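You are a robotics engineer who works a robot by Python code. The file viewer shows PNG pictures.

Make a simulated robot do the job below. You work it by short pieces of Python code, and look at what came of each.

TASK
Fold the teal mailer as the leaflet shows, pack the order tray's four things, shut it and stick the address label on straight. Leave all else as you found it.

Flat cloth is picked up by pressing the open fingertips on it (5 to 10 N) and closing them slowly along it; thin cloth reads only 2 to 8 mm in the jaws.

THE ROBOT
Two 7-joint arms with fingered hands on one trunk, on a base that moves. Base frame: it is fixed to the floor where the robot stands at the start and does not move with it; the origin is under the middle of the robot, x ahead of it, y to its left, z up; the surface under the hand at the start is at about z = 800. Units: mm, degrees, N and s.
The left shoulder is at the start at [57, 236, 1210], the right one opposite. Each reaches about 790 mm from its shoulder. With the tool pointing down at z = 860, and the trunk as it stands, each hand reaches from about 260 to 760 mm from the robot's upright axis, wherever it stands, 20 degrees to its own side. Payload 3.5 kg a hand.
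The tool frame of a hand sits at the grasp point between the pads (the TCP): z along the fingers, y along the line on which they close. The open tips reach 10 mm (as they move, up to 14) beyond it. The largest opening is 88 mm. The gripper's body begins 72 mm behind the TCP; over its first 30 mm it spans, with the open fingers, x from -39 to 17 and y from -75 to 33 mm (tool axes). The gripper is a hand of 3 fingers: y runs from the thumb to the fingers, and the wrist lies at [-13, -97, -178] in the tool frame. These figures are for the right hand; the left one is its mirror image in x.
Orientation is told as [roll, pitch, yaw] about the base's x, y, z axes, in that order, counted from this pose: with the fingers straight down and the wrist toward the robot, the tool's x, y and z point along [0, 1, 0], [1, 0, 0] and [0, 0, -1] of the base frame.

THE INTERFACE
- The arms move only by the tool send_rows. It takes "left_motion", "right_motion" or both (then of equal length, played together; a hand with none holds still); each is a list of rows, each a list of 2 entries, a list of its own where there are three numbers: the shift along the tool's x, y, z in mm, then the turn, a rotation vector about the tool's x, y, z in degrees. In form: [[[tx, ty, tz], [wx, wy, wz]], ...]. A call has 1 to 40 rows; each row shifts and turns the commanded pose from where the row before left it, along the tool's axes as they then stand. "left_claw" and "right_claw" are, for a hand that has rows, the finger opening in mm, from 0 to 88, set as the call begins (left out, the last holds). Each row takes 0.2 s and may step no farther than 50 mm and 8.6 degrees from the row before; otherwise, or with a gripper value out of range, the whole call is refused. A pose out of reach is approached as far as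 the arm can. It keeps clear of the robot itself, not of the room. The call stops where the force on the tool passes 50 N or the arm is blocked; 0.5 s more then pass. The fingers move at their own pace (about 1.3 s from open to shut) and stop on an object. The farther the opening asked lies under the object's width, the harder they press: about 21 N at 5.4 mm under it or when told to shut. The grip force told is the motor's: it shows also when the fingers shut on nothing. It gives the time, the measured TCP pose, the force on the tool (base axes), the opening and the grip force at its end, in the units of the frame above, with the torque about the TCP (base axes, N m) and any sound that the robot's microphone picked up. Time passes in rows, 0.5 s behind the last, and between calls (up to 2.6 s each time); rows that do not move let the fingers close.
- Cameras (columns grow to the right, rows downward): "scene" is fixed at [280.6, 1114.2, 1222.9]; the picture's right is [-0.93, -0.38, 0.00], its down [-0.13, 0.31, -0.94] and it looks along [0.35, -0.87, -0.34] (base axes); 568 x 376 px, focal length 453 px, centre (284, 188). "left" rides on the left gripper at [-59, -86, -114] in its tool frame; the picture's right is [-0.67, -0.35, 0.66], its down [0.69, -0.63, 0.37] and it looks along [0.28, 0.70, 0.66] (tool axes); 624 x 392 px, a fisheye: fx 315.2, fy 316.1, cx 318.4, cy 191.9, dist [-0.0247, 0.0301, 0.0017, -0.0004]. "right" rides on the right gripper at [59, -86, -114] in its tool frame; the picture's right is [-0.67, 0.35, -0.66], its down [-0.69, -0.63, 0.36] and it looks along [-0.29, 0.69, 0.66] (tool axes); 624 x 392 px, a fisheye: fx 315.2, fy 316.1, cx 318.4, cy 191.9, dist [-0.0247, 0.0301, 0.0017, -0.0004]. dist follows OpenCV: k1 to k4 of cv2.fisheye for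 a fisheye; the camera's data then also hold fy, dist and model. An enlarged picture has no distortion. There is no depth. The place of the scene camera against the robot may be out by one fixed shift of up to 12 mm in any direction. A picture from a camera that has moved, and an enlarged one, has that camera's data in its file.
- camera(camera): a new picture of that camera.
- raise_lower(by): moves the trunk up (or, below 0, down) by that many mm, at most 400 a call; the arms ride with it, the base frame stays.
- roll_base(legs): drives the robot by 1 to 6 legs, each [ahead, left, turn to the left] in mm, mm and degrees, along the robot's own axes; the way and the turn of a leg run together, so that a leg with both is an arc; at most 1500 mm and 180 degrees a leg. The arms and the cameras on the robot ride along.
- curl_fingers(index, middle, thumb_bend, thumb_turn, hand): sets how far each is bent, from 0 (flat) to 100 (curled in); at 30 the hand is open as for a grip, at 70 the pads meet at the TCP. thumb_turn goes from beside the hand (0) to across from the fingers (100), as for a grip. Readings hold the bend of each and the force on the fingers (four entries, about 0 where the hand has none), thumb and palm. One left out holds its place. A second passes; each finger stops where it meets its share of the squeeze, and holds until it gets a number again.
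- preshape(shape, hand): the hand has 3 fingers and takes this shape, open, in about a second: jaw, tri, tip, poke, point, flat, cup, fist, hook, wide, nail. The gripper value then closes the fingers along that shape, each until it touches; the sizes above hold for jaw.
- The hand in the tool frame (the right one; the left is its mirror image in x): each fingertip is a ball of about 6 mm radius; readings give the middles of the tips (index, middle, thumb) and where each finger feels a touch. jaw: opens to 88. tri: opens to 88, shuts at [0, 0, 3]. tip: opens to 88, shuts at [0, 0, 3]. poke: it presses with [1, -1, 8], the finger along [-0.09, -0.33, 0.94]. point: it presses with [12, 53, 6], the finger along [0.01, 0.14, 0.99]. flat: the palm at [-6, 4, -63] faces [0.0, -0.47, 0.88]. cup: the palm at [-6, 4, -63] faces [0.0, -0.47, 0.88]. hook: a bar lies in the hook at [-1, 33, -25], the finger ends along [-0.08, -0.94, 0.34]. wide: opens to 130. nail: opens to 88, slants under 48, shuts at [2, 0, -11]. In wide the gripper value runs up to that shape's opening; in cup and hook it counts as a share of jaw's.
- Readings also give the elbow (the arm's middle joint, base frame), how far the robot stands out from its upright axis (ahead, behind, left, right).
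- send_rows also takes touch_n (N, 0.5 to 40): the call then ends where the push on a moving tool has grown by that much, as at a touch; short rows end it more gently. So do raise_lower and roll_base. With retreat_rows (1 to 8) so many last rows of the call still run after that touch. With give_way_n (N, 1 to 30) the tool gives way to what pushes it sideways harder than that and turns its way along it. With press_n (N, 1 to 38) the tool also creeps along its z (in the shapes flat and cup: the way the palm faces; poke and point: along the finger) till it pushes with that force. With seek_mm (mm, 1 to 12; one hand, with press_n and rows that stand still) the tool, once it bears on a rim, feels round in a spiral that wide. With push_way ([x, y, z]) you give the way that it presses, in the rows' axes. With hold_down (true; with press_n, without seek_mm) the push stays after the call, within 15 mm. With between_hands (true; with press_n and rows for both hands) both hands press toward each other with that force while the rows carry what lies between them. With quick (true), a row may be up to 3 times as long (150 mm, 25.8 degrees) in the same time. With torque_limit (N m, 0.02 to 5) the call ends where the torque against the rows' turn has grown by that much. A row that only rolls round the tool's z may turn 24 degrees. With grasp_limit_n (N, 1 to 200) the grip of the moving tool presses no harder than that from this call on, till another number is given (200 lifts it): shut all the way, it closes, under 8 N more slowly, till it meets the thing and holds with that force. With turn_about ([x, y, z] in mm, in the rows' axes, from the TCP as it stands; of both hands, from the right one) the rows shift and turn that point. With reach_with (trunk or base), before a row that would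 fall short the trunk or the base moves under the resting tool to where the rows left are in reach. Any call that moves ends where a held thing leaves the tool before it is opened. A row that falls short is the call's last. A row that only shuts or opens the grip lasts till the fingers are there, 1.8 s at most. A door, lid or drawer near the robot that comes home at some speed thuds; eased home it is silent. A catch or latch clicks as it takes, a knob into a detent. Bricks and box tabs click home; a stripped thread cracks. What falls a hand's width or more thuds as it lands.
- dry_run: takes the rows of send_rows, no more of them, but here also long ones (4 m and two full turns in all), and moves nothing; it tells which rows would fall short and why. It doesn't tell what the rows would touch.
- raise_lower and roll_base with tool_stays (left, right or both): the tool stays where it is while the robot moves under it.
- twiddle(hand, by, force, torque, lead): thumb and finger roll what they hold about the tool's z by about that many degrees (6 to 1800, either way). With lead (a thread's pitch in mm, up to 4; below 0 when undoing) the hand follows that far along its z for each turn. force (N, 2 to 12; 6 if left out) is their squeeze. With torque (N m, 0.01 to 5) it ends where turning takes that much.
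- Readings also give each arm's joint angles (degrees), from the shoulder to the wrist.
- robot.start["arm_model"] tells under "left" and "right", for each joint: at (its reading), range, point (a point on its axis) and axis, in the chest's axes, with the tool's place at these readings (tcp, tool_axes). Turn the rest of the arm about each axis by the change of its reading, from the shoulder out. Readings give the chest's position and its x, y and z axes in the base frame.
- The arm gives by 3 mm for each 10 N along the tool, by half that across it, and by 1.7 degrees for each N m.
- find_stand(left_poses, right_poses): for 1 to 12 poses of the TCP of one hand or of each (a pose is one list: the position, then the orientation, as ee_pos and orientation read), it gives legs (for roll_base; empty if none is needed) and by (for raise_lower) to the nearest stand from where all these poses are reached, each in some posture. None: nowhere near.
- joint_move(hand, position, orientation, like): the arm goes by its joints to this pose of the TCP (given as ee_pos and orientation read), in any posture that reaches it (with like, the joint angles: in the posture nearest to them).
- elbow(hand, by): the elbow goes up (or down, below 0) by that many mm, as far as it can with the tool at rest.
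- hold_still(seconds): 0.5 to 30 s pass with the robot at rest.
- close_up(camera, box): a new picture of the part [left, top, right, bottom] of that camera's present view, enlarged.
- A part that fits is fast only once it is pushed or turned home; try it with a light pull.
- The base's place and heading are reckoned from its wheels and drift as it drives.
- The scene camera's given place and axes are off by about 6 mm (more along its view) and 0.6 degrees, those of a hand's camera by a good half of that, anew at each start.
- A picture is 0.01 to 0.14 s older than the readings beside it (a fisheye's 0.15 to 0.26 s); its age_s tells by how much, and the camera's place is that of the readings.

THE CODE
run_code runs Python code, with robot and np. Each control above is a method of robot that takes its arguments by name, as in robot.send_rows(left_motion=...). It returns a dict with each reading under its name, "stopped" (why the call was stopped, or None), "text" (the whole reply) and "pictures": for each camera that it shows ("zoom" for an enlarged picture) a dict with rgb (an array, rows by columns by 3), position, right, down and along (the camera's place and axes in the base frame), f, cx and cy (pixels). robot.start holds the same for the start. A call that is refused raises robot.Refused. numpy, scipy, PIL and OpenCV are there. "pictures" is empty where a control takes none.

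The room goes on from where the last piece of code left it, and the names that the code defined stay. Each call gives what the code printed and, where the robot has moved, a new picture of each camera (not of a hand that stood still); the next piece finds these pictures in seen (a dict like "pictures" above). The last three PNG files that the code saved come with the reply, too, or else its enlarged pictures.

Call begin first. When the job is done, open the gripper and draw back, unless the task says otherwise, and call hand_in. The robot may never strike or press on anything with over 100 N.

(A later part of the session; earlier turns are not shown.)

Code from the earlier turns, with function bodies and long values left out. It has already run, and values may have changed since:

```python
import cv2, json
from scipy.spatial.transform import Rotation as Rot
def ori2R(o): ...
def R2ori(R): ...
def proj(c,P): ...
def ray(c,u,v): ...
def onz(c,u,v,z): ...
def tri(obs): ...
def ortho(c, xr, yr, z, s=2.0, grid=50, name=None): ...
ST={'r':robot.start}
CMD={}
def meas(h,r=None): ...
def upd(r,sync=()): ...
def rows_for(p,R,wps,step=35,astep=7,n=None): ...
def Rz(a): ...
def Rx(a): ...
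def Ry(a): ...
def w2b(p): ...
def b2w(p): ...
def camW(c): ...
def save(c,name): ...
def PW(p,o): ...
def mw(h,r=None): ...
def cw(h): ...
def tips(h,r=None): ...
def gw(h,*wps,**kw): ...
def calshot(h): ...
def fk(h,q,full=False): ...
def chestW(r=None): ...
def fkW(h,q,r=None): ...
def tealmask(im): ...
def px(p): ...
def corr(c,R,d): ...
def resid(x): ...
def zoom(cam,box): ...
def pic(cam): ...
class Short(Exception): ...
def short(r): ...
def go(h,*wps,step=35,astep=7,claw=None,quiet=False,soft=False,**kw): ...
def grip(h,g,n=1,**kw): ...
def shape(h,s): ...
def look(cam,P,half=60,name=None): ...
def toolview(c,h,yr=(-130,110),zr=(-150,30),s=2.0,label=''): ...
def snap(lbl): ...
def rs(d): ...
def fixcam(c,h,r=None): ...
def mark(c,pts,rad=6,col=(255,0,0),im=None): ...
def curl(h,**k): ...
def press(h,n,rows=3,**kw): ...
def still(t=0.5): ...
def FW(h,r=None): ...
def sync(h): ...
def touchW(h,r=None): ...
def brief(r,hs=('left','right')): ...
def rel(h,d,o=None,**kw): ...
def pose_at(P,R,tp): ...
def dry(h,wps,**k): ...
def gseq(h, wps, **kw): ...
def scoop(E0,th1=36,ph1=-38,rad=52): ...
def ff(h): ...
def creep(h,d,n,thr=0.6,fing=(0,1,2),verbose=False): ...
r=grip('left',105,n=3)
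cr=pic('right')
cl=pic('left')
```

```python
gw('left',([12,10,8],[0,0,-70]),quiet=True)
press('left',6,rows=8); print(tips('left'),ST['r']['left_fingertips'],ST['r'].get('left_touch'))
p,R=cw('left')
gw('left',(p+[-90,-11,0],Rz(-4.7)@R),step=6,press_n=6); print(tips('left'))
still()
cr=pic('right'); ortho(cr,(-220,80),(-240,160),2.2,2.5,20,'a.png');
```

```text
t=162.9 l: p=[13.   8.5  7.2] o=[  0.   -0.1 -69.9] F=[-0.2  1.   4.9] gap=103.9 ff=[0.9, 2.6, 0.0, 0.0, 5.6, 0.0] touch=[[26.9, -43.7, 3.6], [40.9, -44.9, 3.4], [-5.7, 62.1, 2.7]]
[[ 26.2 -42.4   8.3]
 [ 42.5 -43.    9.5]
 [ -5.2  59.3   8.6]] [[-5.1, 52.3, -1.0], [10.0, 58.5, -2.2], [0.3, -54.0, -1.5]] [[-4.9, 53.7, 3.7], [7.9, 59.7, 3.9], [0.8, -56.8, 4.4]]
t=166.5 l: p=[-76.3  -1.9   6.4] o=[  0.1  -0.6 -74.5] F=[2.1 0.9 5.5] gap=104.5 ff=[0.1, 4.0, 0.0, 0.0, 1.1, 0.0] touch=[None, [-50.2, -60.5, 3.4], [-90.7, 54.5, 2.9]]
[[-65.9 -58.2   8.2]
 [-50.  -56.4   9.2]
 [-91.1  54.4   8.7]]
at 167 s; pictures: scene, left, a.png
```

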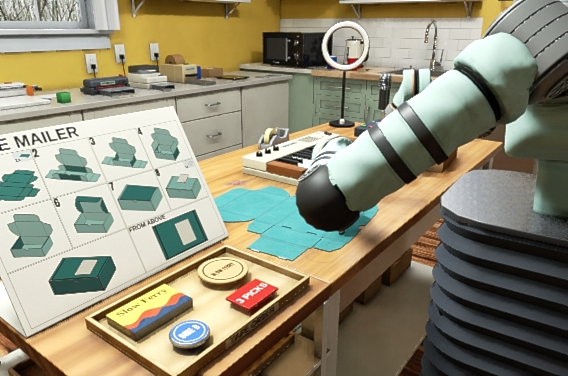

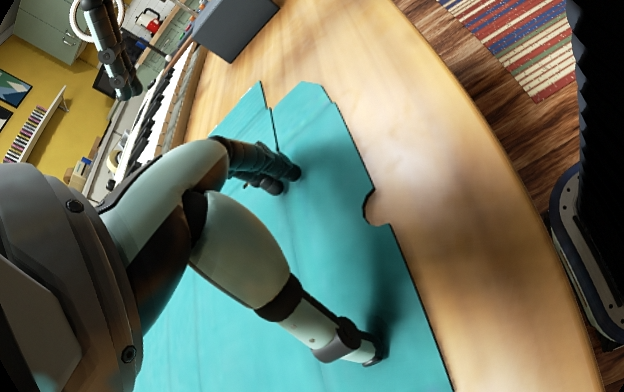

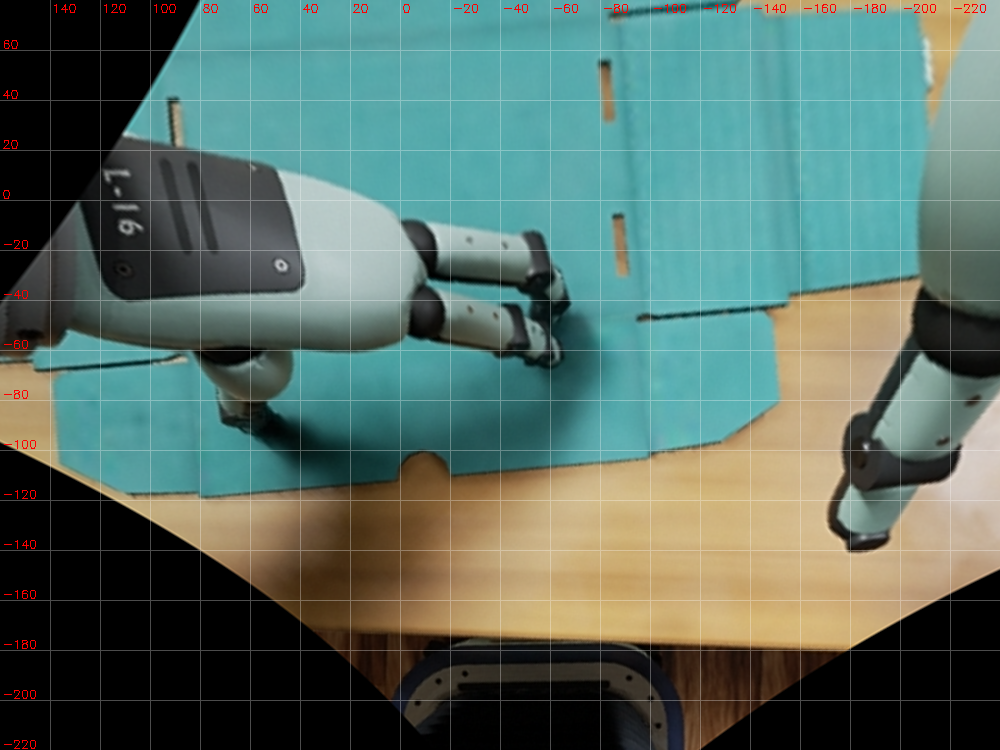

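```python
def g2(L,Rr,step=35,astep=7,quiet=False,soft=False,**kw):
    # L,Rr: equally long lists of (p,R or ori) in the work frame
    W={'left':[PW(*w) for w in L],'right':[PW(*w) for w in Rr]}; ns=[]
    cur={h:CMD[h] for h in W}
    for k in range(len(L)):
        m=1
        for h in W:
            p1,R1=W[h][k]; p,R=cur[h]
            m=max(m,int(np.ceil(max(np.linalg.norm(p1-p)/step,np.degrees(Rot.from_matrix(R.T@R1).magnitude())/astep)))); cur[h]=(p1,R1)
        ns.append(m)
    rows={h:rows_for(*CMD[h],W[h],n=ns)[0] for h in W}
    for i in range(0,sum(ns),40):
        r=upd(robot.send_rows(left_motion=rows['left'][i:i+40],right_motion=rows['right'][i:i+40],**kw))
        if r['stopped'] or short(r): break
    for h in W: CMD[h]=meas(h) if (r['stopped'] or short(r) or 'press_n' in kw or 'give_way_n' in kw) else cur[h]
    if not quiet or r['stopped'] or short(r): brief(r)
    if (short(r) or (r['stopped'] and 'touch_n' not in kw)) and not soft: raise Short()
    return r
def sync2():
    still()
    for h in('left','right'): CMD[h]=meas(h)
def ftip(h,i): return np.array(ST['r'][h+'_fingertips'][i],float)
rel('left',[0,0,50],quiet=True)
for h in('left','right'):
    shape(h,'nail'); grip(h,30); r=grip(h,30,n=3); print(r[h+'_fingertips'])
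sync2()
Rn=ori2R([0,5,0])
g2([pose_at([60,186,60],Rn,ftip('left',0))],[pose_at([90,-182,60],Rn,ftip('right',0))])
sync2()
g2([pose_at([58,186,12],Rn,ftip('left',0))],[pose_at([90,-182,12],Rn,ftip('right',0))])
for h in('left','right'): creep(h,[0,0,-0.7],12,thr=0.8)
```

```text
t=167.8 STOP=stopped in row 2 (left hand): the held thing left the tool; the commanded pose is now the measured one l: p=[-78.2  -2.7  30.4] o=[  0.1  -0.2 -74.4] F=[ 0.4 -0.6 -0.2] gap=104.4 ff=[0.0, 0.0, 0.0, 0.1, 0.0, 0.0]
Traceback (most recent call last):
  File "code36", line 24, in <module>
    rel('left',[0,0,50],quiet=True)
    ~~~^^^^^^^^^^^^^^^^^^^^^^^^^^^^
  File "code23", line 21, in rel
    p,R=cw(h); return gw(h,(p+np.array(d,float),R if o is None else o),**kw)
                      ~~^^^^^^^^^^^^^^^^^^^^^^^^^^^^^^^^^^^^^^^^^^^^^^^^^^^^
  File "code9", line 23, in gw
    return go(h,*out,**kw)
  File "code15", line 18, in go
    if (short(r) or (r['stopped'] and 'touch_n' not in kw)) and not soft: raise Short()
                                                                          ^^^^^^^^^^^^^
Short
at 168 s; pictures: scene, left
```

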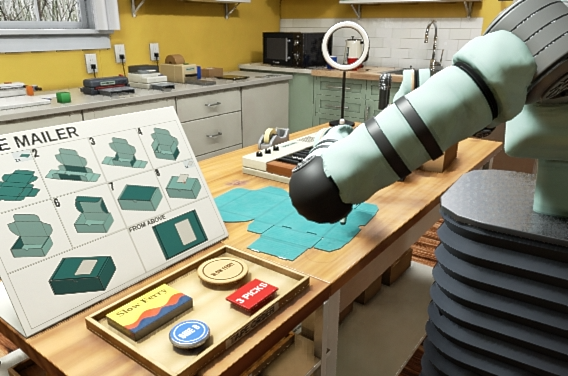

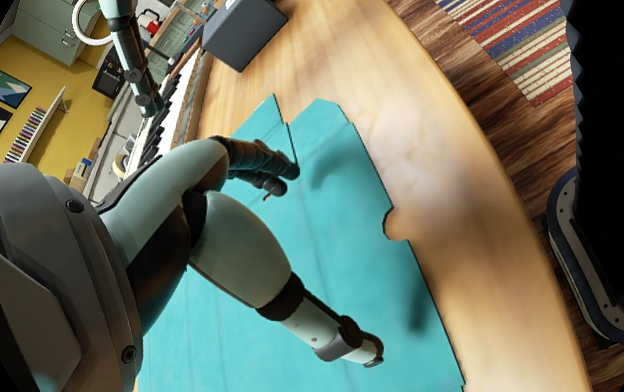

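```python
rel('left',[0,0,30],quiet=True)
for h in('left','right'):
    shape(h,'nail'); grip(h,30); r=grip(h,30,n=3); print(r[h+'_fingertips'])
sync2()
Rn=ori2R([0,5,0])
g2([pose_at([58,180,60],Rn,ftip('left',0))],[pose_at([90,-182,60],Rn,ftip('right',0))])
sync2()
g2([pose_at([58,180,13],Rn,ftip('left',0))],[pose_at([90,-182,13],Rn,ftip('right',0))])
for h in('left','right'): creep(h,[0,0,-0.7],12,thr=0.8)
```

```text
left nail [[0.3, 50.5, 2.4], [8.2, -2.1, -34.3], [0.4, -50.4, 0.9]] [31.0, 89.0, 28.0, 97.0] 82.4
[[-1.1, 21.2, -10.6], [7.6, -2.7, -38.5], [-1.7, -21.2, -11.8]]
right nail [[1.8, 49.3, 2.5], [-8.1, -1.7, -35.0], [-0.3, -49.6, 1.0]] [31.0, 89.0, 34.0, 99.0] 77.1
[[0.6, 21.5, -10.2], [-8.1, -2.6, -39.6], [0.6, -20.9, -12.1]]
t=179.1 l: p=[ 36.9 180.   54.2] o=[-0.2  5.1 -0.3] F=[ 0.6 -0.4  0. ] gap=30.6 ff=[0.0, 0.1, 0.0, 0.0, 0.1, 0.0] r: p=[  68.2 -182.7   50.7] o=[-0.1  5.1  0.3] F=[-0.1 -1.3  0.2] gap=30.6 ff=[0.0, 0.1, 0.0, 0.0, 0.0, 0.1]
t=180.4 l: p=[ 34.9 183.4   5. ] o=[-0.1  5.3  0.1] F=[ 0.4 -0.1 -0.2] gap=30.6 ff=[0.0, 0.0, 0.1, 0.0, 0.0, 0.0] r: p=[  67.  -184.3    5.6] o=[-0.4  4.8  0.4] F=[ 0.4 -0.3  0.3] gap=30.6 ff=[0.1, 0.0, 0.0, 0.1, 0.0, 0.0]
t=184.9 l: p=[ 38.3 182.9  -2.3] o=[0.  5.1 0.2] F=[0.8 1.3 2. ] gap=30.9 ff=[2.1, 0.0, 0.1, 0.0, 0.0, 0.1] touch=[[56.2, 178.8, 1.7], None, None]
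 tips [[ 60.3 181.8   6.4]
 [ 39.  190.5  36.3]
 [ 17.8 181.5  12. ]]
t=191.0 r: p=[  64.7 -182.4   -0.2] o=[-0.2  4.8  0.4] F=[ 0.4 -0.1  0.4] gap=30.6 ff=[0.0, 0.0, 0.0, 0.0, 0.0, 0.1]
 no touch; tips [[  87.  -181.6    8.2]
 [  65.5 -190.4   39.5]
 [  44.9 -181.9   13.6]]
at 191 s; pictures: scene, right, left
```

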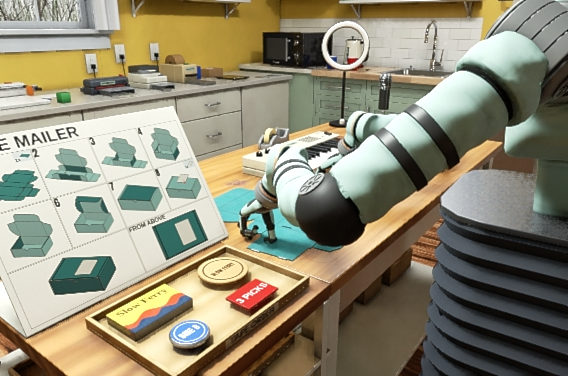

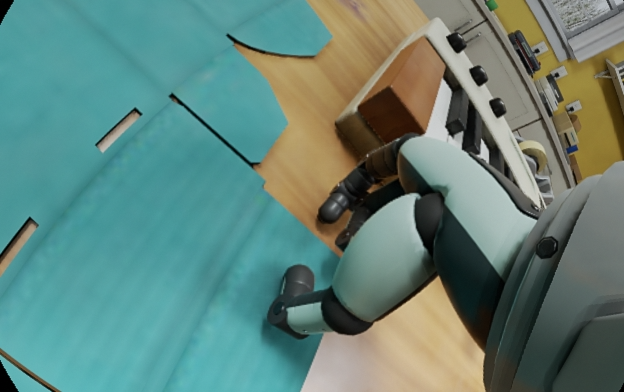

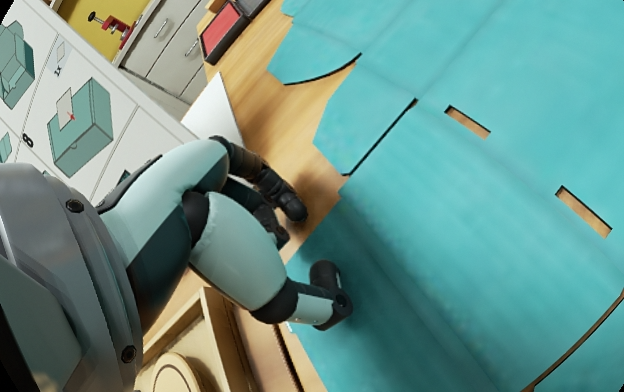

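```python
creep('right',[0,0,-0.7],8,thr=0.8)
pl,Rl=cw('left'); pr,Rr=cw('right'); tl=pl+Rl@ftip('left',0); tr=pr+Rr@ftip('right',0); print(tl,tr)
g2([(pl+[45-tl[0],0,0],Rl)],[(pr+[45-tr[0],0,0],Rr)],step=4,press_n=2)
print(tips('left')[0],tips('right')[0])
ortho(pic('right'),(-120,120),(-240,100),2.2,2.5,20,'a.png');
```

```text
t=192.6 r: p=[  66.9 -181.6   -2.1] o=[-0.2  4.8  0.4] F=[0.7 1.4 1.5] gap=30.6 ff=[0.9, 0.0, 0.1, 0.1, 0.0, 0.0] touch=[[85.5, -177.1, 0.7], None, None]
 tips [[  87.8 -179.7    6.8]
 [  67.7 -189.6   37.6]
 [  47.1 -181.1   11.7]]
[ 58.  180.    6.5] [  88.6 -180.9    3. ]
t=195.1 l: p=[ 22.3 182.3  -3.6] o=[-0.1  5.2  0.1] F=[-0.6 -0.   1.1] gap=30.6 ff=[0.6, 0.0, 0.0, 0.0, 0.1, 0.1] touch=[[40.9, 178.1, -0.5], None, None] r: p=[  23.2 -181.8   -1.5] o=[-0.4  4.6  0.4] F=[0.6 0.2 2. ] gap=30.1 ff=[2.5, 0.0, 0.0, 0.1, 0.1, 0.1] touch=[[41.4, -177.8, 1.0], None, None]
[ 44.4 181.2   5.5] [  44.4 -180.4    6.2]
at 195 s; pictures: scene, right, left, a.png
```

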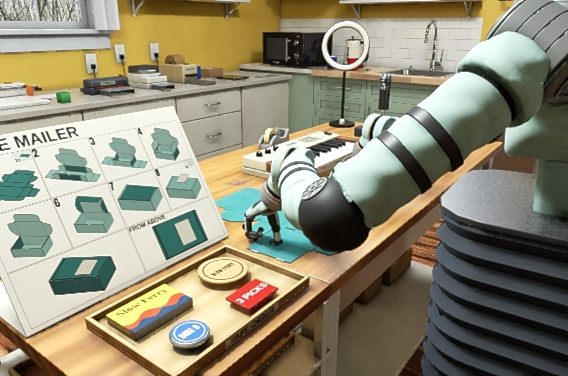

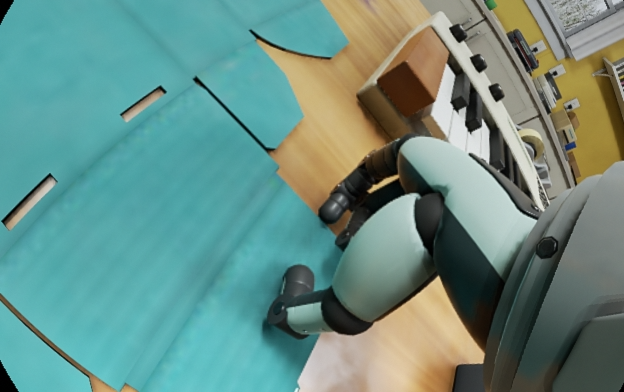

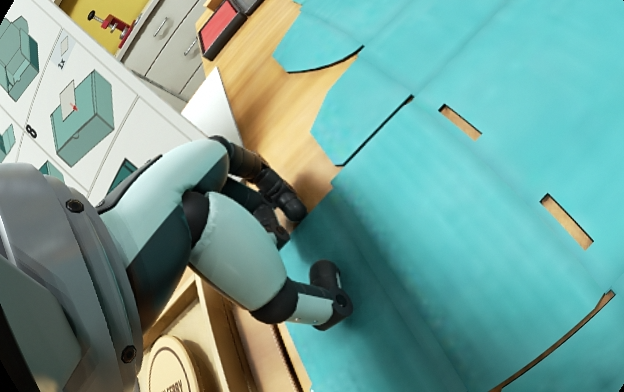

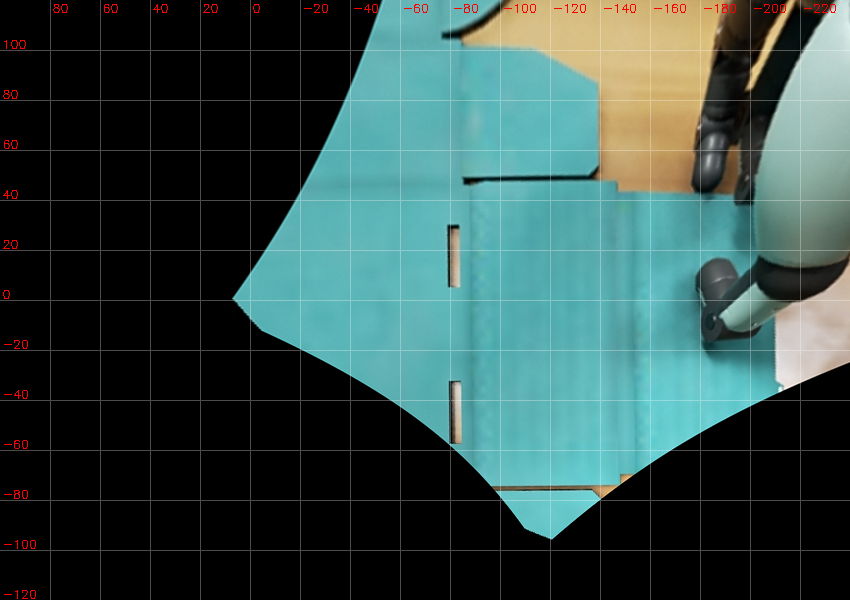

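```python
pl,Rl=cw('left'); pr,Rr=cw('right')
g2([(pl+[-68,-8,0],Rl)],[(pr+[-68,-8,0],Rr)],step=5,press_n=2)
print(tips('left')[0],tips('right')[0])
pl,Rl=cw('left'); pr,Rr=cw('right')
g2([(pl+[5,0,1],Rl),(pl+[5,0,70],Rl)],[(pr+[5,0,1],Rr),(pr+[5,0,70],Rr)],soft=True)
sync2()
g2([([-90,130,110],[0,10,-30])],[([-90,-130,110],[0,10,30])]); still()
ortho(pic('right'),(-220,120),(-240,240),2.2,2,20,'a.png');ortho(pic('left'),(-220,120),(-240,240),2.2,2,20,'b.png');
```

```text
t=198.4 l: p=[-44.2 174.5  -2. ] o=[-0.1  5.   0.2] F=[ 1.4 -0.4  3.1] gap=30.6 ff=[3.5, 0.0, 0.1, 0.0, 0.0, 0.0] touch=[[-25.9, 170.4, 0.7], None, None] r: p=[ -45.  -189.    -3.1] o=[-0.3  4.7  0.4] F=[0.1 0.7 2.5] gap=30.0 ff=[2.8, 0.1, 0.1, 0.0, 0.0, 0.1] touch=[[-26.5, -184.3, -0.7], None, None]
[-22.2 173.5   7.2] [ -22.9 -188.     5.9]
t=199.4 l: p=[-40.3 171.6  66.2] o=[-0.1  5.1  0.2] F=[-0.1  0.3  0.3] gap=29.4 ff=[0.1, 0.0, 0.0, 0.0, 0.0, 0.1] r: p=[ -39.  -188.9   62.3] o=[-0.3  4.8  0.4] F=[0.4 0.5 0.3] gap=29.5 ff=[0.1, 0.0, 0.1, 0.1, 0.1, 0.1]
t=201.4 l: p=[-90.1 130.3 109.3] o=[  0.1   9.7 -29.5] F=[ 0.1 -0.2 -0.6] gap=29.4 ff=[0.1, 0.1, 0.0, 0.0, 0.0, 0.0] r: p=[ -92.4 -129.5  113.8] o=[ 0.1  9.9 29.9] F=[-0.2 -0.6 -0.1] gap=29.5 ff=[0.0, 0.0, 0.0, 0.0, 0.0, 0.0]
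at 202 s; pictures: scene, right, left, a.png, b.png
```

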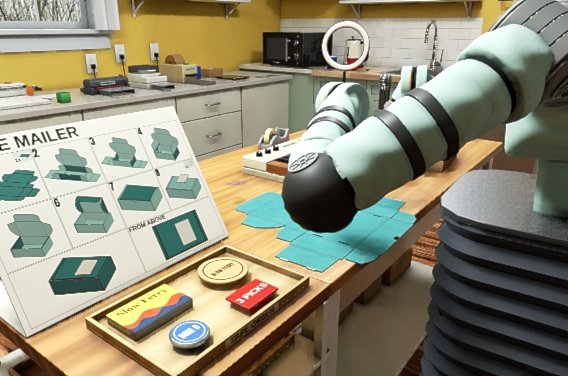

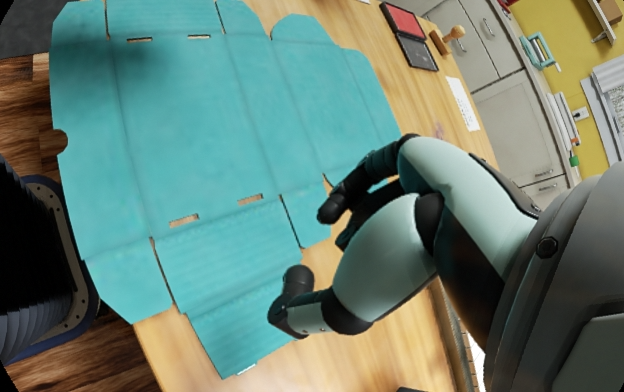

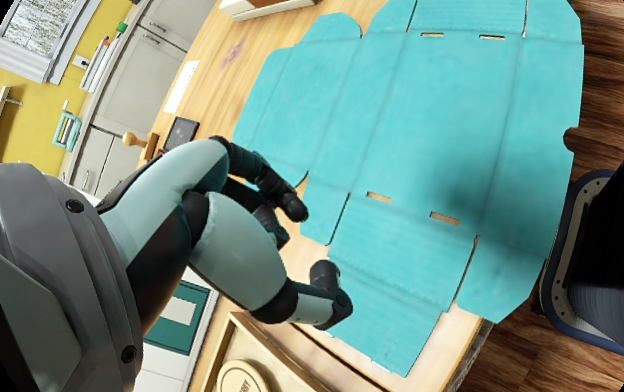

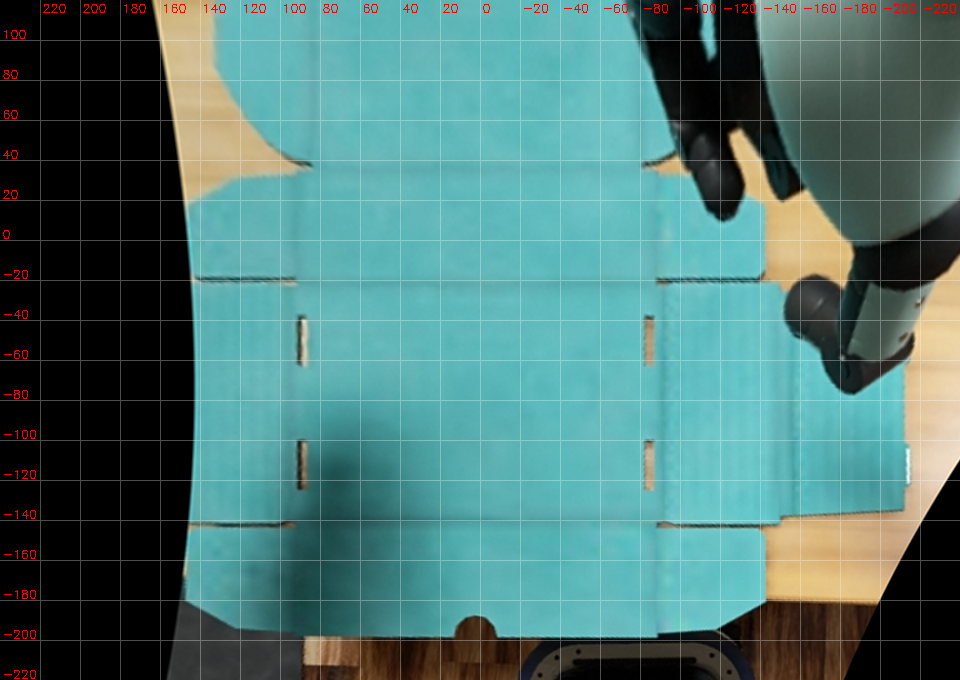

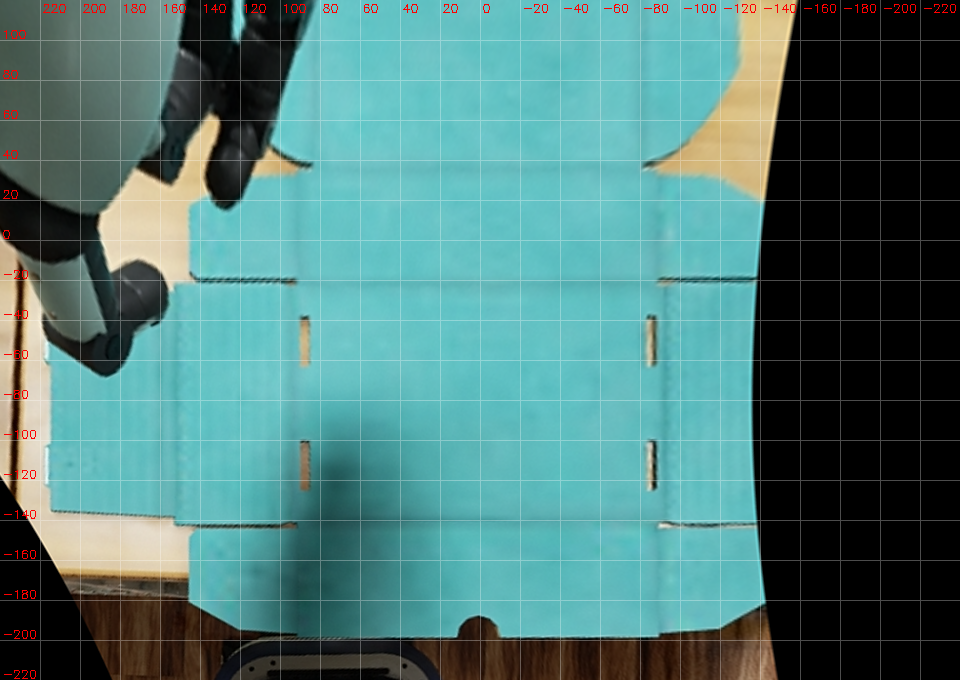

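```python
def T4(R=np.eye(3),t=(0,0,0)):
    M=np.eye(4); M[:3,:3]=R; M[:3,3]=t; return M
def hinge(p,ax,a):
    R=Rot.from_rotvec(np.array(ax,float)*np.radians(a)).as_matrix(); p=np.array(p,float); return T4(R,p-R@p)
HZ=1.2
PAN={'base':(None,None,None,[(-59.3,-92.5),(-59.3,92.5),(59.3,92.5),(59.3,-92.5)]),
 'F':('base',(-59.3,0),(0,1,0),[(-59.3,-90.3),(-117,-90.3),(-117,-10),(-107,0),(-117,10),(-117,90.3),(-59.3,90.3)]),
 'B':('base',(59.3,0),(0,-1,0),[(59.3,-90.3),(117,-90.3),(117,90.3),(59.3,90.3)]),
 'lid':('B',(117,0),(0,-1,0),[(117,-82.5),(230,-82.5),(230,82.5),(117,82.5)]),
 'tuck':('lid',(230,0),(0,-1,0),[(230,-77),(265,-77),(277,-72),(282.5,-60),(282.5,60),(277,72),(265,77),(230,77)])}
for s,n in((1,'L'),(-1,'R')):
    f=lambda P:[(a,b*s) for a,b in P]
    PAN['fe'+n]=('F',(0,90.3*s),(s,0,0),f([(-62,90.3),(-62,141),(-66,144.5),(-99.5,144.5),(-113,120),(-115,90.3)]))
    PAN['be'+n]=('B',(0,90.3*s),(s,0,0),f([(62,90.3),(62,141),(66,144.5),(99.5,144.5),(113,120),(115,90.3)]))
    PAN['o'+n]=('base',(0,92.5*s),(s,0,0),f([(-60.5,92.5),(-60.5,151.5),(60.5,151.5),(60.5,92.5)]))
    PAN['s'+n]=('o'+n,(0,151.5*s),(s,0,0),f([(-56.5,151.5),(-56.5,158),(56.5,158),(56.5,151.5)]))
    PAN['i'+n]=('s'+n,(0,158*s),(s,0,0),f([(-56.5,158),(-53.5,213.5),(-42,213.5),(-41,216.5),(-20,216.5),(-19,213.5),(19,213.5),(20,216.5),(41,216.5),(42,213.5),(53.5,213.5),(56.5,158)]))
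    PAN['d'+n]=('lid',(0,82.5*s),(s,0,0),f([(119,82.5),(122,95),(130,107),(145,120),(167,131),(207,131),(223.5,82.5)]))
BOX={'u':-81.2,'v':1.8,'a':0.0}; ANG={k:0.0 for k in PAN}
def frames(ang=None,box=None):
    ang={**ANG,**(ang or {})}; box={**BOX,**(box or {})}
    F={'base':T4(Rz(box['a'])@Ry(box.get('pitch',0))@Rx(box.get('roll',0)),(box['u'],box['v'],box.get('z',0)))}
    for k,(par,p,ax,_) in PAN.items():
        if par: F[k]=F[par]@hinge((*p,HZ),ax,ang[k])
    return F
def pt(k,u,v,z=1.2,ang=None,box=None): return (frames(ang,box)[k]@np.array([u,v,z,1.]))[:3]
def overlay(c,ang=None,box=None,only=None,z=1.2,im=None,name=None,sc=1):
    im=c['rgb'].copy() if im is None else im
    if sc!=1: im=cv2.resize(im,None,fx=sc,fy=sc,interpolation=cv2.INTER_CUBIC)
    F=frames(ang,box)
    for k,(_,_,_,P) in PAN.items():
        if only and k not in only: continue
        P=np.array(P,float); Q=np.concatenate([np.linspace(P[i],P[(i+1)%len(P)],8) for i in range(len(P))])
        X=(F[k]@np.c_[Q,np.full(len(Q),z),np.ones(len(Q))].T).T[:,:3]
        ok=((X-c['position'])@c['along'])>5
        uv=(proj(c,X)*sc-.5)
        for i in range(len(uv)-1):
            if ok[i] and ok[i+1] and np.abs(uv[i:i+2]).max()<5000: cv2.line(im,tuple((uv[i]*8).astype(int)),tuple((uv[i+1]*8).astype(int)),(255,0,0),1,cv2.LINE_AA,3)
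    if name: save(im,name)
    return im
shape('left','jaw'); grip('left',55); sync('left')
gw('left',([-55,42,50],[0,0,-60]),([-55,42,15],[0,0,-60]),quiet=True)
press('left',12,rows=5,hold_down=True)
grip('right',40,n=2); curl('right',index=0,middle=0); still(1.5); sync('right'); TB=ftip('right',2); print(TB)
def arcF(th,rho=48,v=-42,n=7.5):
    return pt('F',-59.3-rho,v,1.2-n,ang={'F':th})
RF=ori2R([0,-15,25])
dry('right',[pose_at([-215,-42,60],RF,TB),pose_at([-215,-42,-12],RF,TB),pose_at([-189,-42,-12],RF,TB)]+[pose_at(arcF(t),RF,TB) for t in(0,30,60,90,120)]);
```

```text
left jaw [[-4.0, 45.6, 2.0], [9.2, 45.4, 3.8], [-1.4, -49.2, 1.2]] [32.0, 33.0, 36.0, 98.0] 80.1
t=207.2 l: p=[-53.   42.4  12.5] o=[  0.3  -0.3 -60.2] F=[-0.1  0.7 10. ] gap=53.4 ff=[2.7, 6.1, 0.0, 0.1, 4.0, 0.0] touch=[[-43.2, 8.5, 4.0], [-31.5, 18.6, 3.3], [-74.9, 74.6, 2.8]]
right [[9.3, 71.0, -14.2], [-8.2, 36.5, -5.9], [-0.3, -25.5, -10.8]] [12.0, 45.0, 39.0, 100.0] [0.0, 0.1, 0.0, 0.0, 0.1, 0.1]
[ -0.3 -27.3 -11.3]
14 every row is in reach
right fingertips at the last pose, as now bent (base frame): [[532.0, 178.0, 883.0], [536.0, 160.0, 871.0], [435.0, 147.0, 847.0]]
at 213 s; pictures: scene, right, left
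```

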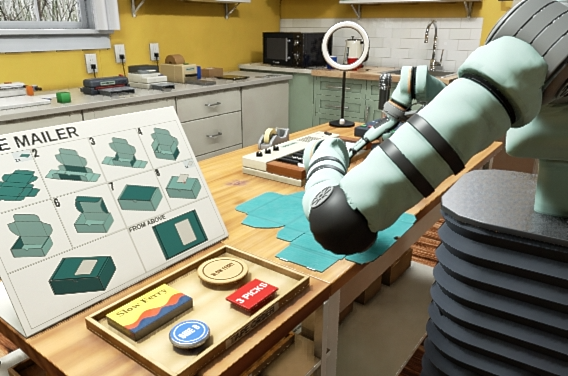

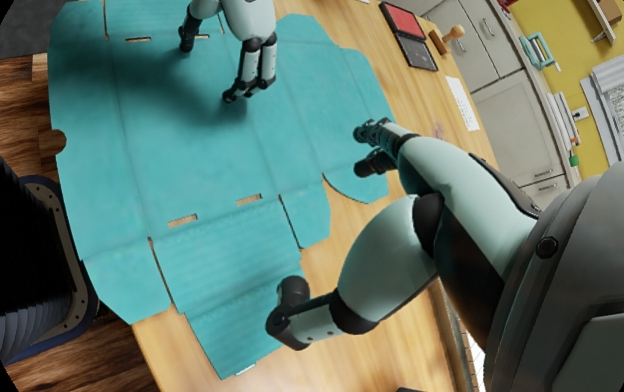

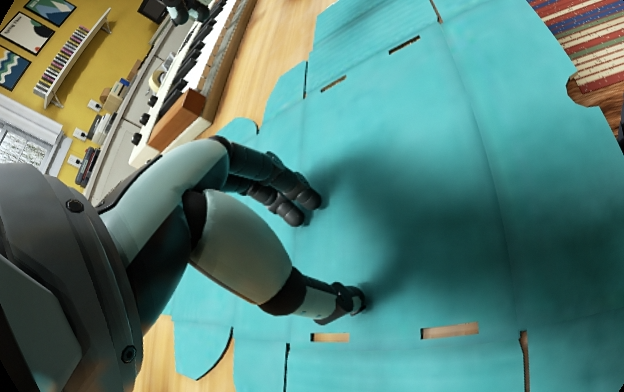

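```python
still(1); print(ST['r']['right_fingertips'],ST['r']['right_bend'])
RF=ori2R([0,-15,5]); VF=-55
r=dry('right',[pose_at([-215,VF,60],RF,TB),pose_at([-215,VF,-12],RF,TB),pose_at([-189,VF,-12],RF,TB)]+[pose_at(arcF(t,v=VF),RF,TB) for t in(0,30,60,90,120)])
if 'every row' in r['text']:
    gw('right',pose_at([-215,VF,60],RF,TB)); sync('right')
    gw('right',pose_at([-215,VF,-11],RF,TB),step=15); sync('right'); print(tips('right'))
    gw('right',pose_at([-190,VF,-11],RF,TB),step=8); print(tips('right'))
    for t in(0,4,8,12,20,30):
        gw('right',pose_at(arcF(t,v=VF),RF,TB),step=5,quiet=True); r=still(); print(t,tips('right')[2],ff('right'),FW('right'),touchW('right'))
    overlay(pic('left'),{'F':30},name='a.png',sc=1.5)
```

```text
[[9.0, 79.7, -20.4], [-9.6, 88.2, -16.3], [-0.3, -27.3, -11.3]] [1.0, 1.0, 38.0, 100.0]
14 every row is in reach
right fingertips at the last pose, as now bent (base frame): [[533.0, 130.0, 883.0], [540.0, 111.0, 882.0], [432.0, 134.0, 847.0]]
t=215.2 r: p=[-187.3  -53.7   57.3] o=[ -0.1 -14.9   5.4] F=[-0.6  0.2  0.8] gap=92.4 ff=[0.0, 0.1, 0.0, 0.0, 0.0, 0.1]
t=217.2 r: p=[-183.2  -51.4  -15.8] o=[ -0.2 -15.    5.2] F=[0.7 0.3 0.4] gap=92.4 ff=[0.1, 0.0, 0.1, 0.1, 0.1, 0.1]
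[[-112.7  -35.9   25. ]
 [-100.8  -52.1   22.7]
 [-210.8  -54.2  -11.9]]
t=218.9 r: p=[-160.6  -54.   -14.1] o=[  0.  -15.3   5.2] F=[0.6 0.8 0.2] gap=92.4 ff=[0.1, 0.1, 0.0, 0.0, 0.3, 0.0]
[[ -90.2  -38.6   26.6]
 [ -78.2  -54.8   24.4]
 [-189.3  -56.7  -10.9]]
0 [-189.7  -54.6   -7.3] [0.  0.1 0.5] [-0.4 -0.2 -0.6] []
4 [-189.3  -53.6   -3.8] [0. 0. 1.] [ 0.6 -0.5 -0.8] [None, None, [-195.3, -55.0, 3.5]]
8 [-189.1  -53.8   -0.9] [0.1 0.1 1.2] [-0.1 -0.2 -1.2] [None, None, [-193.2, -53.7, 5.7]]
12 [-190.3  -55.7    3.8] [0.  0.  2.2] [ 0.4  0.8 -2.2] [None, None, [-193.3, -56.6, 9.0]]
20 [-188.4  -54.2   10.7] [0.  0.  2.8] [-0.6 -0.2 -3.1] [None, None, [-189.3, -52.8, 13.6]]
30 [-187.6  -55.5   18.4] [0.  0.  3.9] [-0.9 -0.6 -3.5] [None, None, [-186.1, -54.9, 20.8]]
at 227 s; pictures: scene, right, a.png
```

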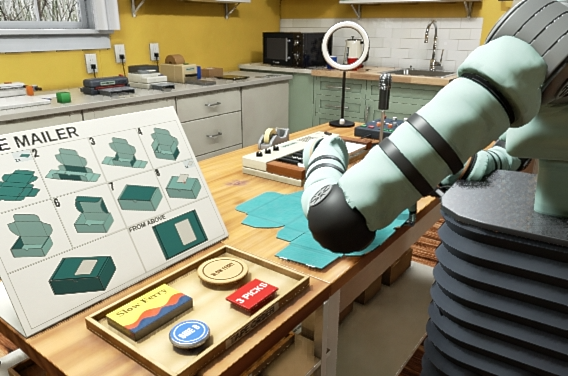

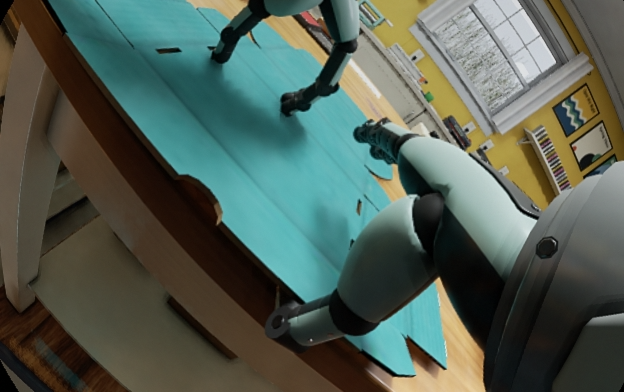

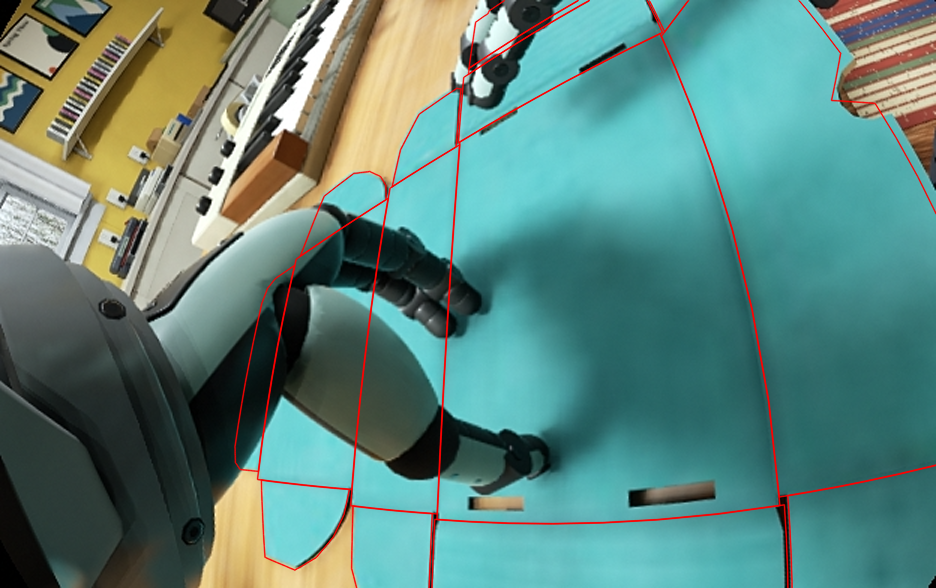

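```python
for t in(20,12,6,2):
    gw('right',pose_at(arcF(t,v=VF),RF,TB),step=5,quiet=True,soft=True); r=still(); print(t,tips('right')[2],ff('right'),touchW('right'))
sync('left'); rel('left',[0,0,15],quiet=True,soft=True); sync('left')
gw('left',([-82,30,30],[0,0,-78]),([-82,30,15],[0,0,-78]),quiet=True,soft=True)
press('left',22,rows=6,hold_down=True)
for t in(10,20,30,40,50,60):
    gw('right',pose_at(arcF(t,rho=46,v=VF),RF,TB),step=5,quiet=True); r=still(); print(t,tips('right')[2],ff('right'),FW('right'),touchW('right'))
overlay(pic('left'),{'F':58},name='a.png',sc=1.5);
```

```text
20 [-190.6  -54.9   11.7] [0.  0.1 3. ] [None, None, [-190.7, -53.9, 15.8]]
12 [-189.1  -52.9    3.3] [0. 0. 2.] [None, None, [-191.8, -53.6, 8.1]]
6 [-188.4  -53.1   -0.3] [0. 0. 1.] [None, None, [-192.6, -54.0, 5.4]]
2 [-189.   -52.9   -3.4] [0.  0.  0.6] [None, None, [-194.4, -53.8, 3.0]]
t=237.1 l: p=[-81.6  26.9  13. ] o=[ -0.1  -0.8 -78.3] F=[-0.5  0.6 18.5] gap=56.4 ff=[3.2, 9.0, 0.1, 0.1, 9.6, 0.0] touch=[[-81.9, -9.7, 3.1], [-66.6, -4.0, 2.5], [-92.9, 64.7, 3.6]]
10 [-187.3  -52.6    1.2] [0.  0.  2.3] [-0.8  0.1 -2.1] [None, None, [-191.5, -53.0, 6.4]]
20 [-189.5  -53.     8.3] [0. 0. 4.] [-0.1  0.3 -3.9] [None, None, [-188.8, -54.0, 12.4]]
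30 [-186.7  -54.5   16.2] [0.1 0.1 5.1] [-1.1 -0.5 -5.2] [None, None, [-184.1, -54.0, 20.2]]
40 [-183.1  -53.5   25.2] [0.  0.1 4.8] [-0.7 -1.2 -5.6] [None, None, [-180.9, -52.9, 29.1]]
50 [-179.9  -54.1   30.5] [0.  0.1 4.7] [-1.5 -0.2 -4.9] [None, None, [-177.9, -54.3, 32.8]]
60 [-175.1  -55.3   36.8] [0.1 0.  4.3] [-1.9 -0.7 -4.5] [None, None, [-170.9, -55.3, 38.8]]
at 245 s; pictures: scene, right, left, a.png
```

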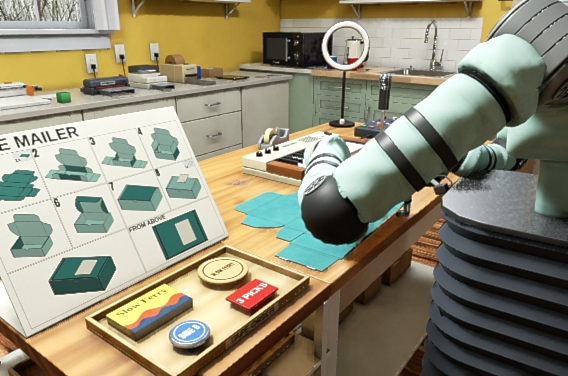

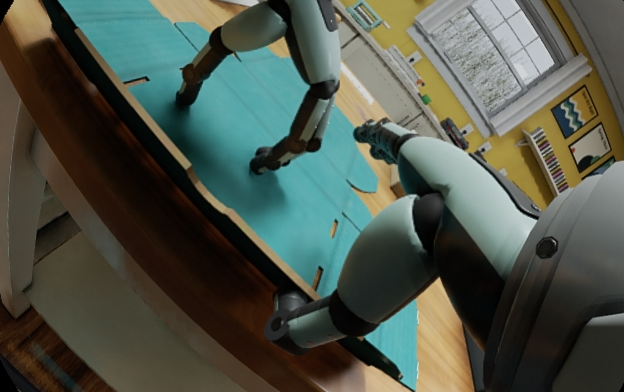

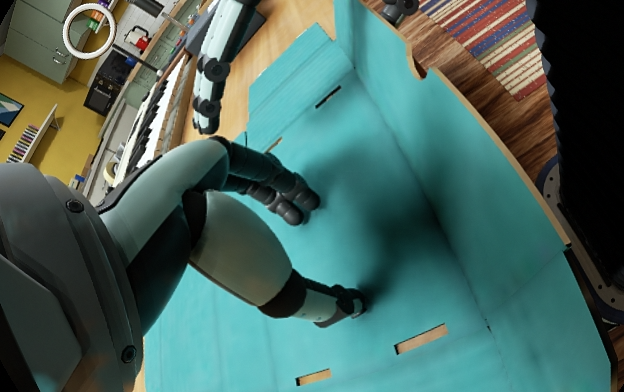

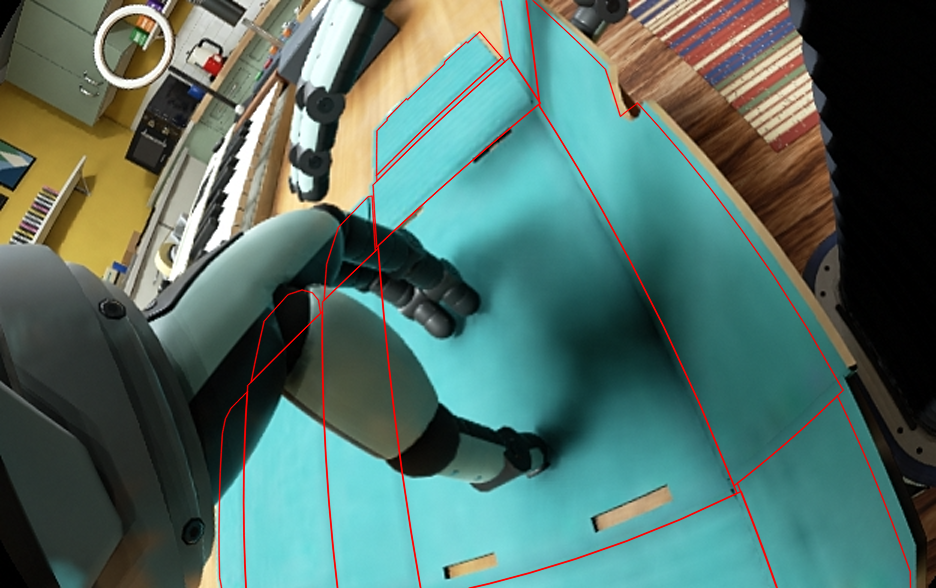

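```python
for t in(75,90,100,110,120):
    gw('right',pose_at(arcF(t,rho=46,v=VF),RF,TB),step=5,quiet=True); r=still(); print(t,tips('right')[2],ff('right'),FW('right'),touchW('right'),ff('left'))
c1=pic('left')
for t in(110,100,90,80,70):
    gw('right',pose_at(arcF(t,rho=46,v=VF),RF,TB),step=5,quiet=True,soft=True); r=still(); print(t,tips('right')[2],ff('right'),touchW('right'))
overlay(c1,{'F':115},name='a.png',sc=1.5,z=2.4);
overlay(pic('left'),{'F':88},name='b.png',sc=1.5,z=2.4);
```

```text
75 [-164.9  -53.4   43.8] [0. 0. 4.] [-2.7 -0.5 -4. ] [None, None, [-160.7, -53.3, 45.1]] [ 0.5 11.3 10.5]
90 [-153.9  -54.1   48.2] [0.1 0.1 3.8] [-4.2 -0.1 -2. ] [None, None, [-148.9, -53.4, 47.7]] [ 0.2 14.1  7.8]
100 [-145.4  -53.9   47.8] [0.  0.  4.2] [-4.1  0.3 -0.8] [None, None, [-139.9, -54.9, 41.0]] [ 0.  11.7 10.1]
110 [-135.6  -53.8   47.7] [0. 0. 4.] [-4.4  0.5 -0.9] [None, None, [-130.6, -56.9, 40.6]] [ 0.8 12.9  8.2]
120 [-128.4  -51.6   46.6] [0.  0.  4.2] [-4.9 -0.   0.2] [None, None, [-124.1, -54.5, 40.6]] [ 0.1 12.9  9.5]
110 [-135.3  -53.4   49.7] [0.  0.  2.4] [None, None, [-128.6, -56.2, 44.1]]
100 [-142.3  -54.8   50.9] [0.  0.  1.7] [None, None, [-136.4, -56.0, 45.7]]
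90 [-149.6  -53.6   50.6] [0.  0.  0.6] [None, None, [-144.0, -52.5, 51.4]]
80 [-156.9  -53.5   45.5] [0. 0. 0.] []
70 [-164.   -54.1   42.5] [0.1 0.  0. ] []
at 258 s; pictures: scene, right, a.png, b.png
```

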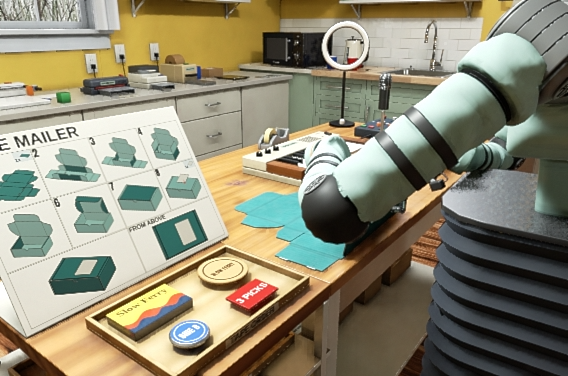

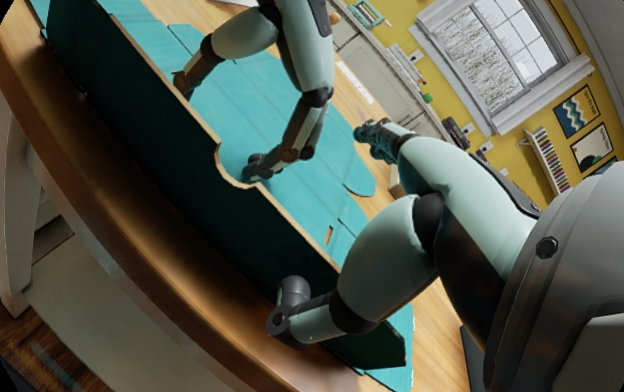

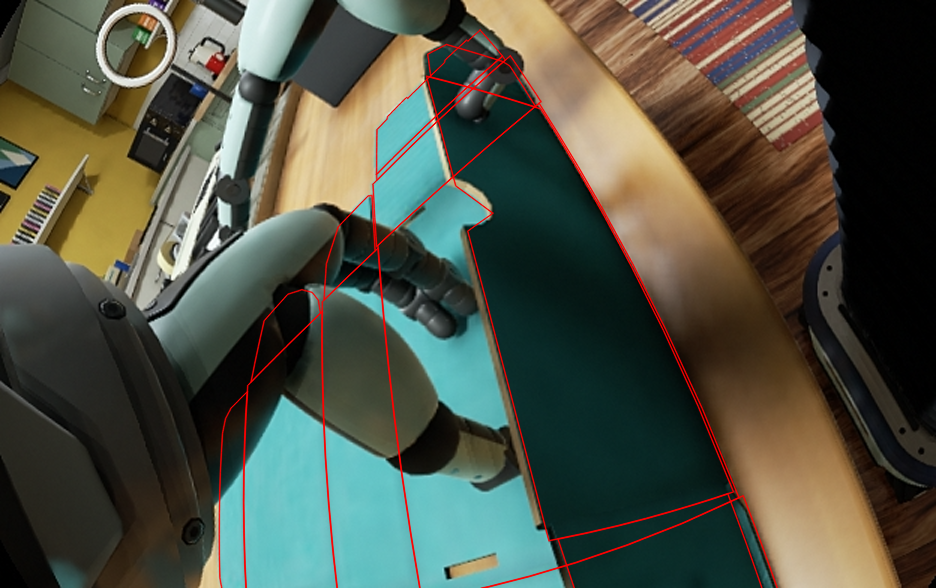

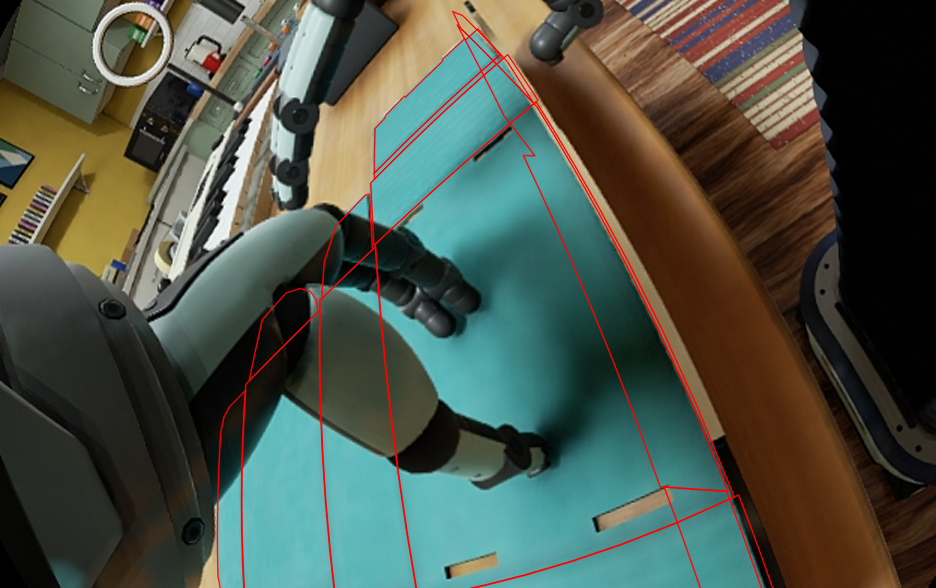

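```python
import time
def arcs(h,f,ts,R,tp,**kw): return gseq(h,[pose_at(f(t),R,tp) for t in ts],**kw)
fF=lambda t:arcF(t,rho=46,v=VF)
arcs('right',fF,[80,90,98,106,112,118,123,127],RF,TB); still(1); c1=pic('left'); print(ff('right'),ff('left'))
arcs('right',fF,[120,110,100,90,80],RF,TB,soft=True)
rel('right',[-15,0,10],soft=True,quiet=True); rel('right',[0,-40,40],soft=True,quiet=True); still()
overlay(c1,{'F':123},name='a.png',sc=1.5,z=2.4);
overlay(pic('left'),{'F':88},name='b.png',sc=1.5,z=2.4);
```

```text
t=260.5 r: p=[-93.  -51.4  40.8] o=[  0.  -14.7   5.2] F=[-4.7  0.4  0.5] gap=95.6 ff=[0.0, 0.0, 0.0, 0.0, 4.4, 0.0] touch=[None, None, [-118.2, -56.9, 38.2]]
[0.  0.1 3.9] [ 0.  13.5  8.1]
t=262.9 r: p=[-128.4  -52.1   42.6] o=[  0.1 -15.    5.2] F=[ 0.9  0.2 -0.8] gap=92.7 ff=[0.1, 0.1, 0.1, 0.0, 0.0, 0.0]
at 265 s; pictures: scene, right, a.png, b.png
```

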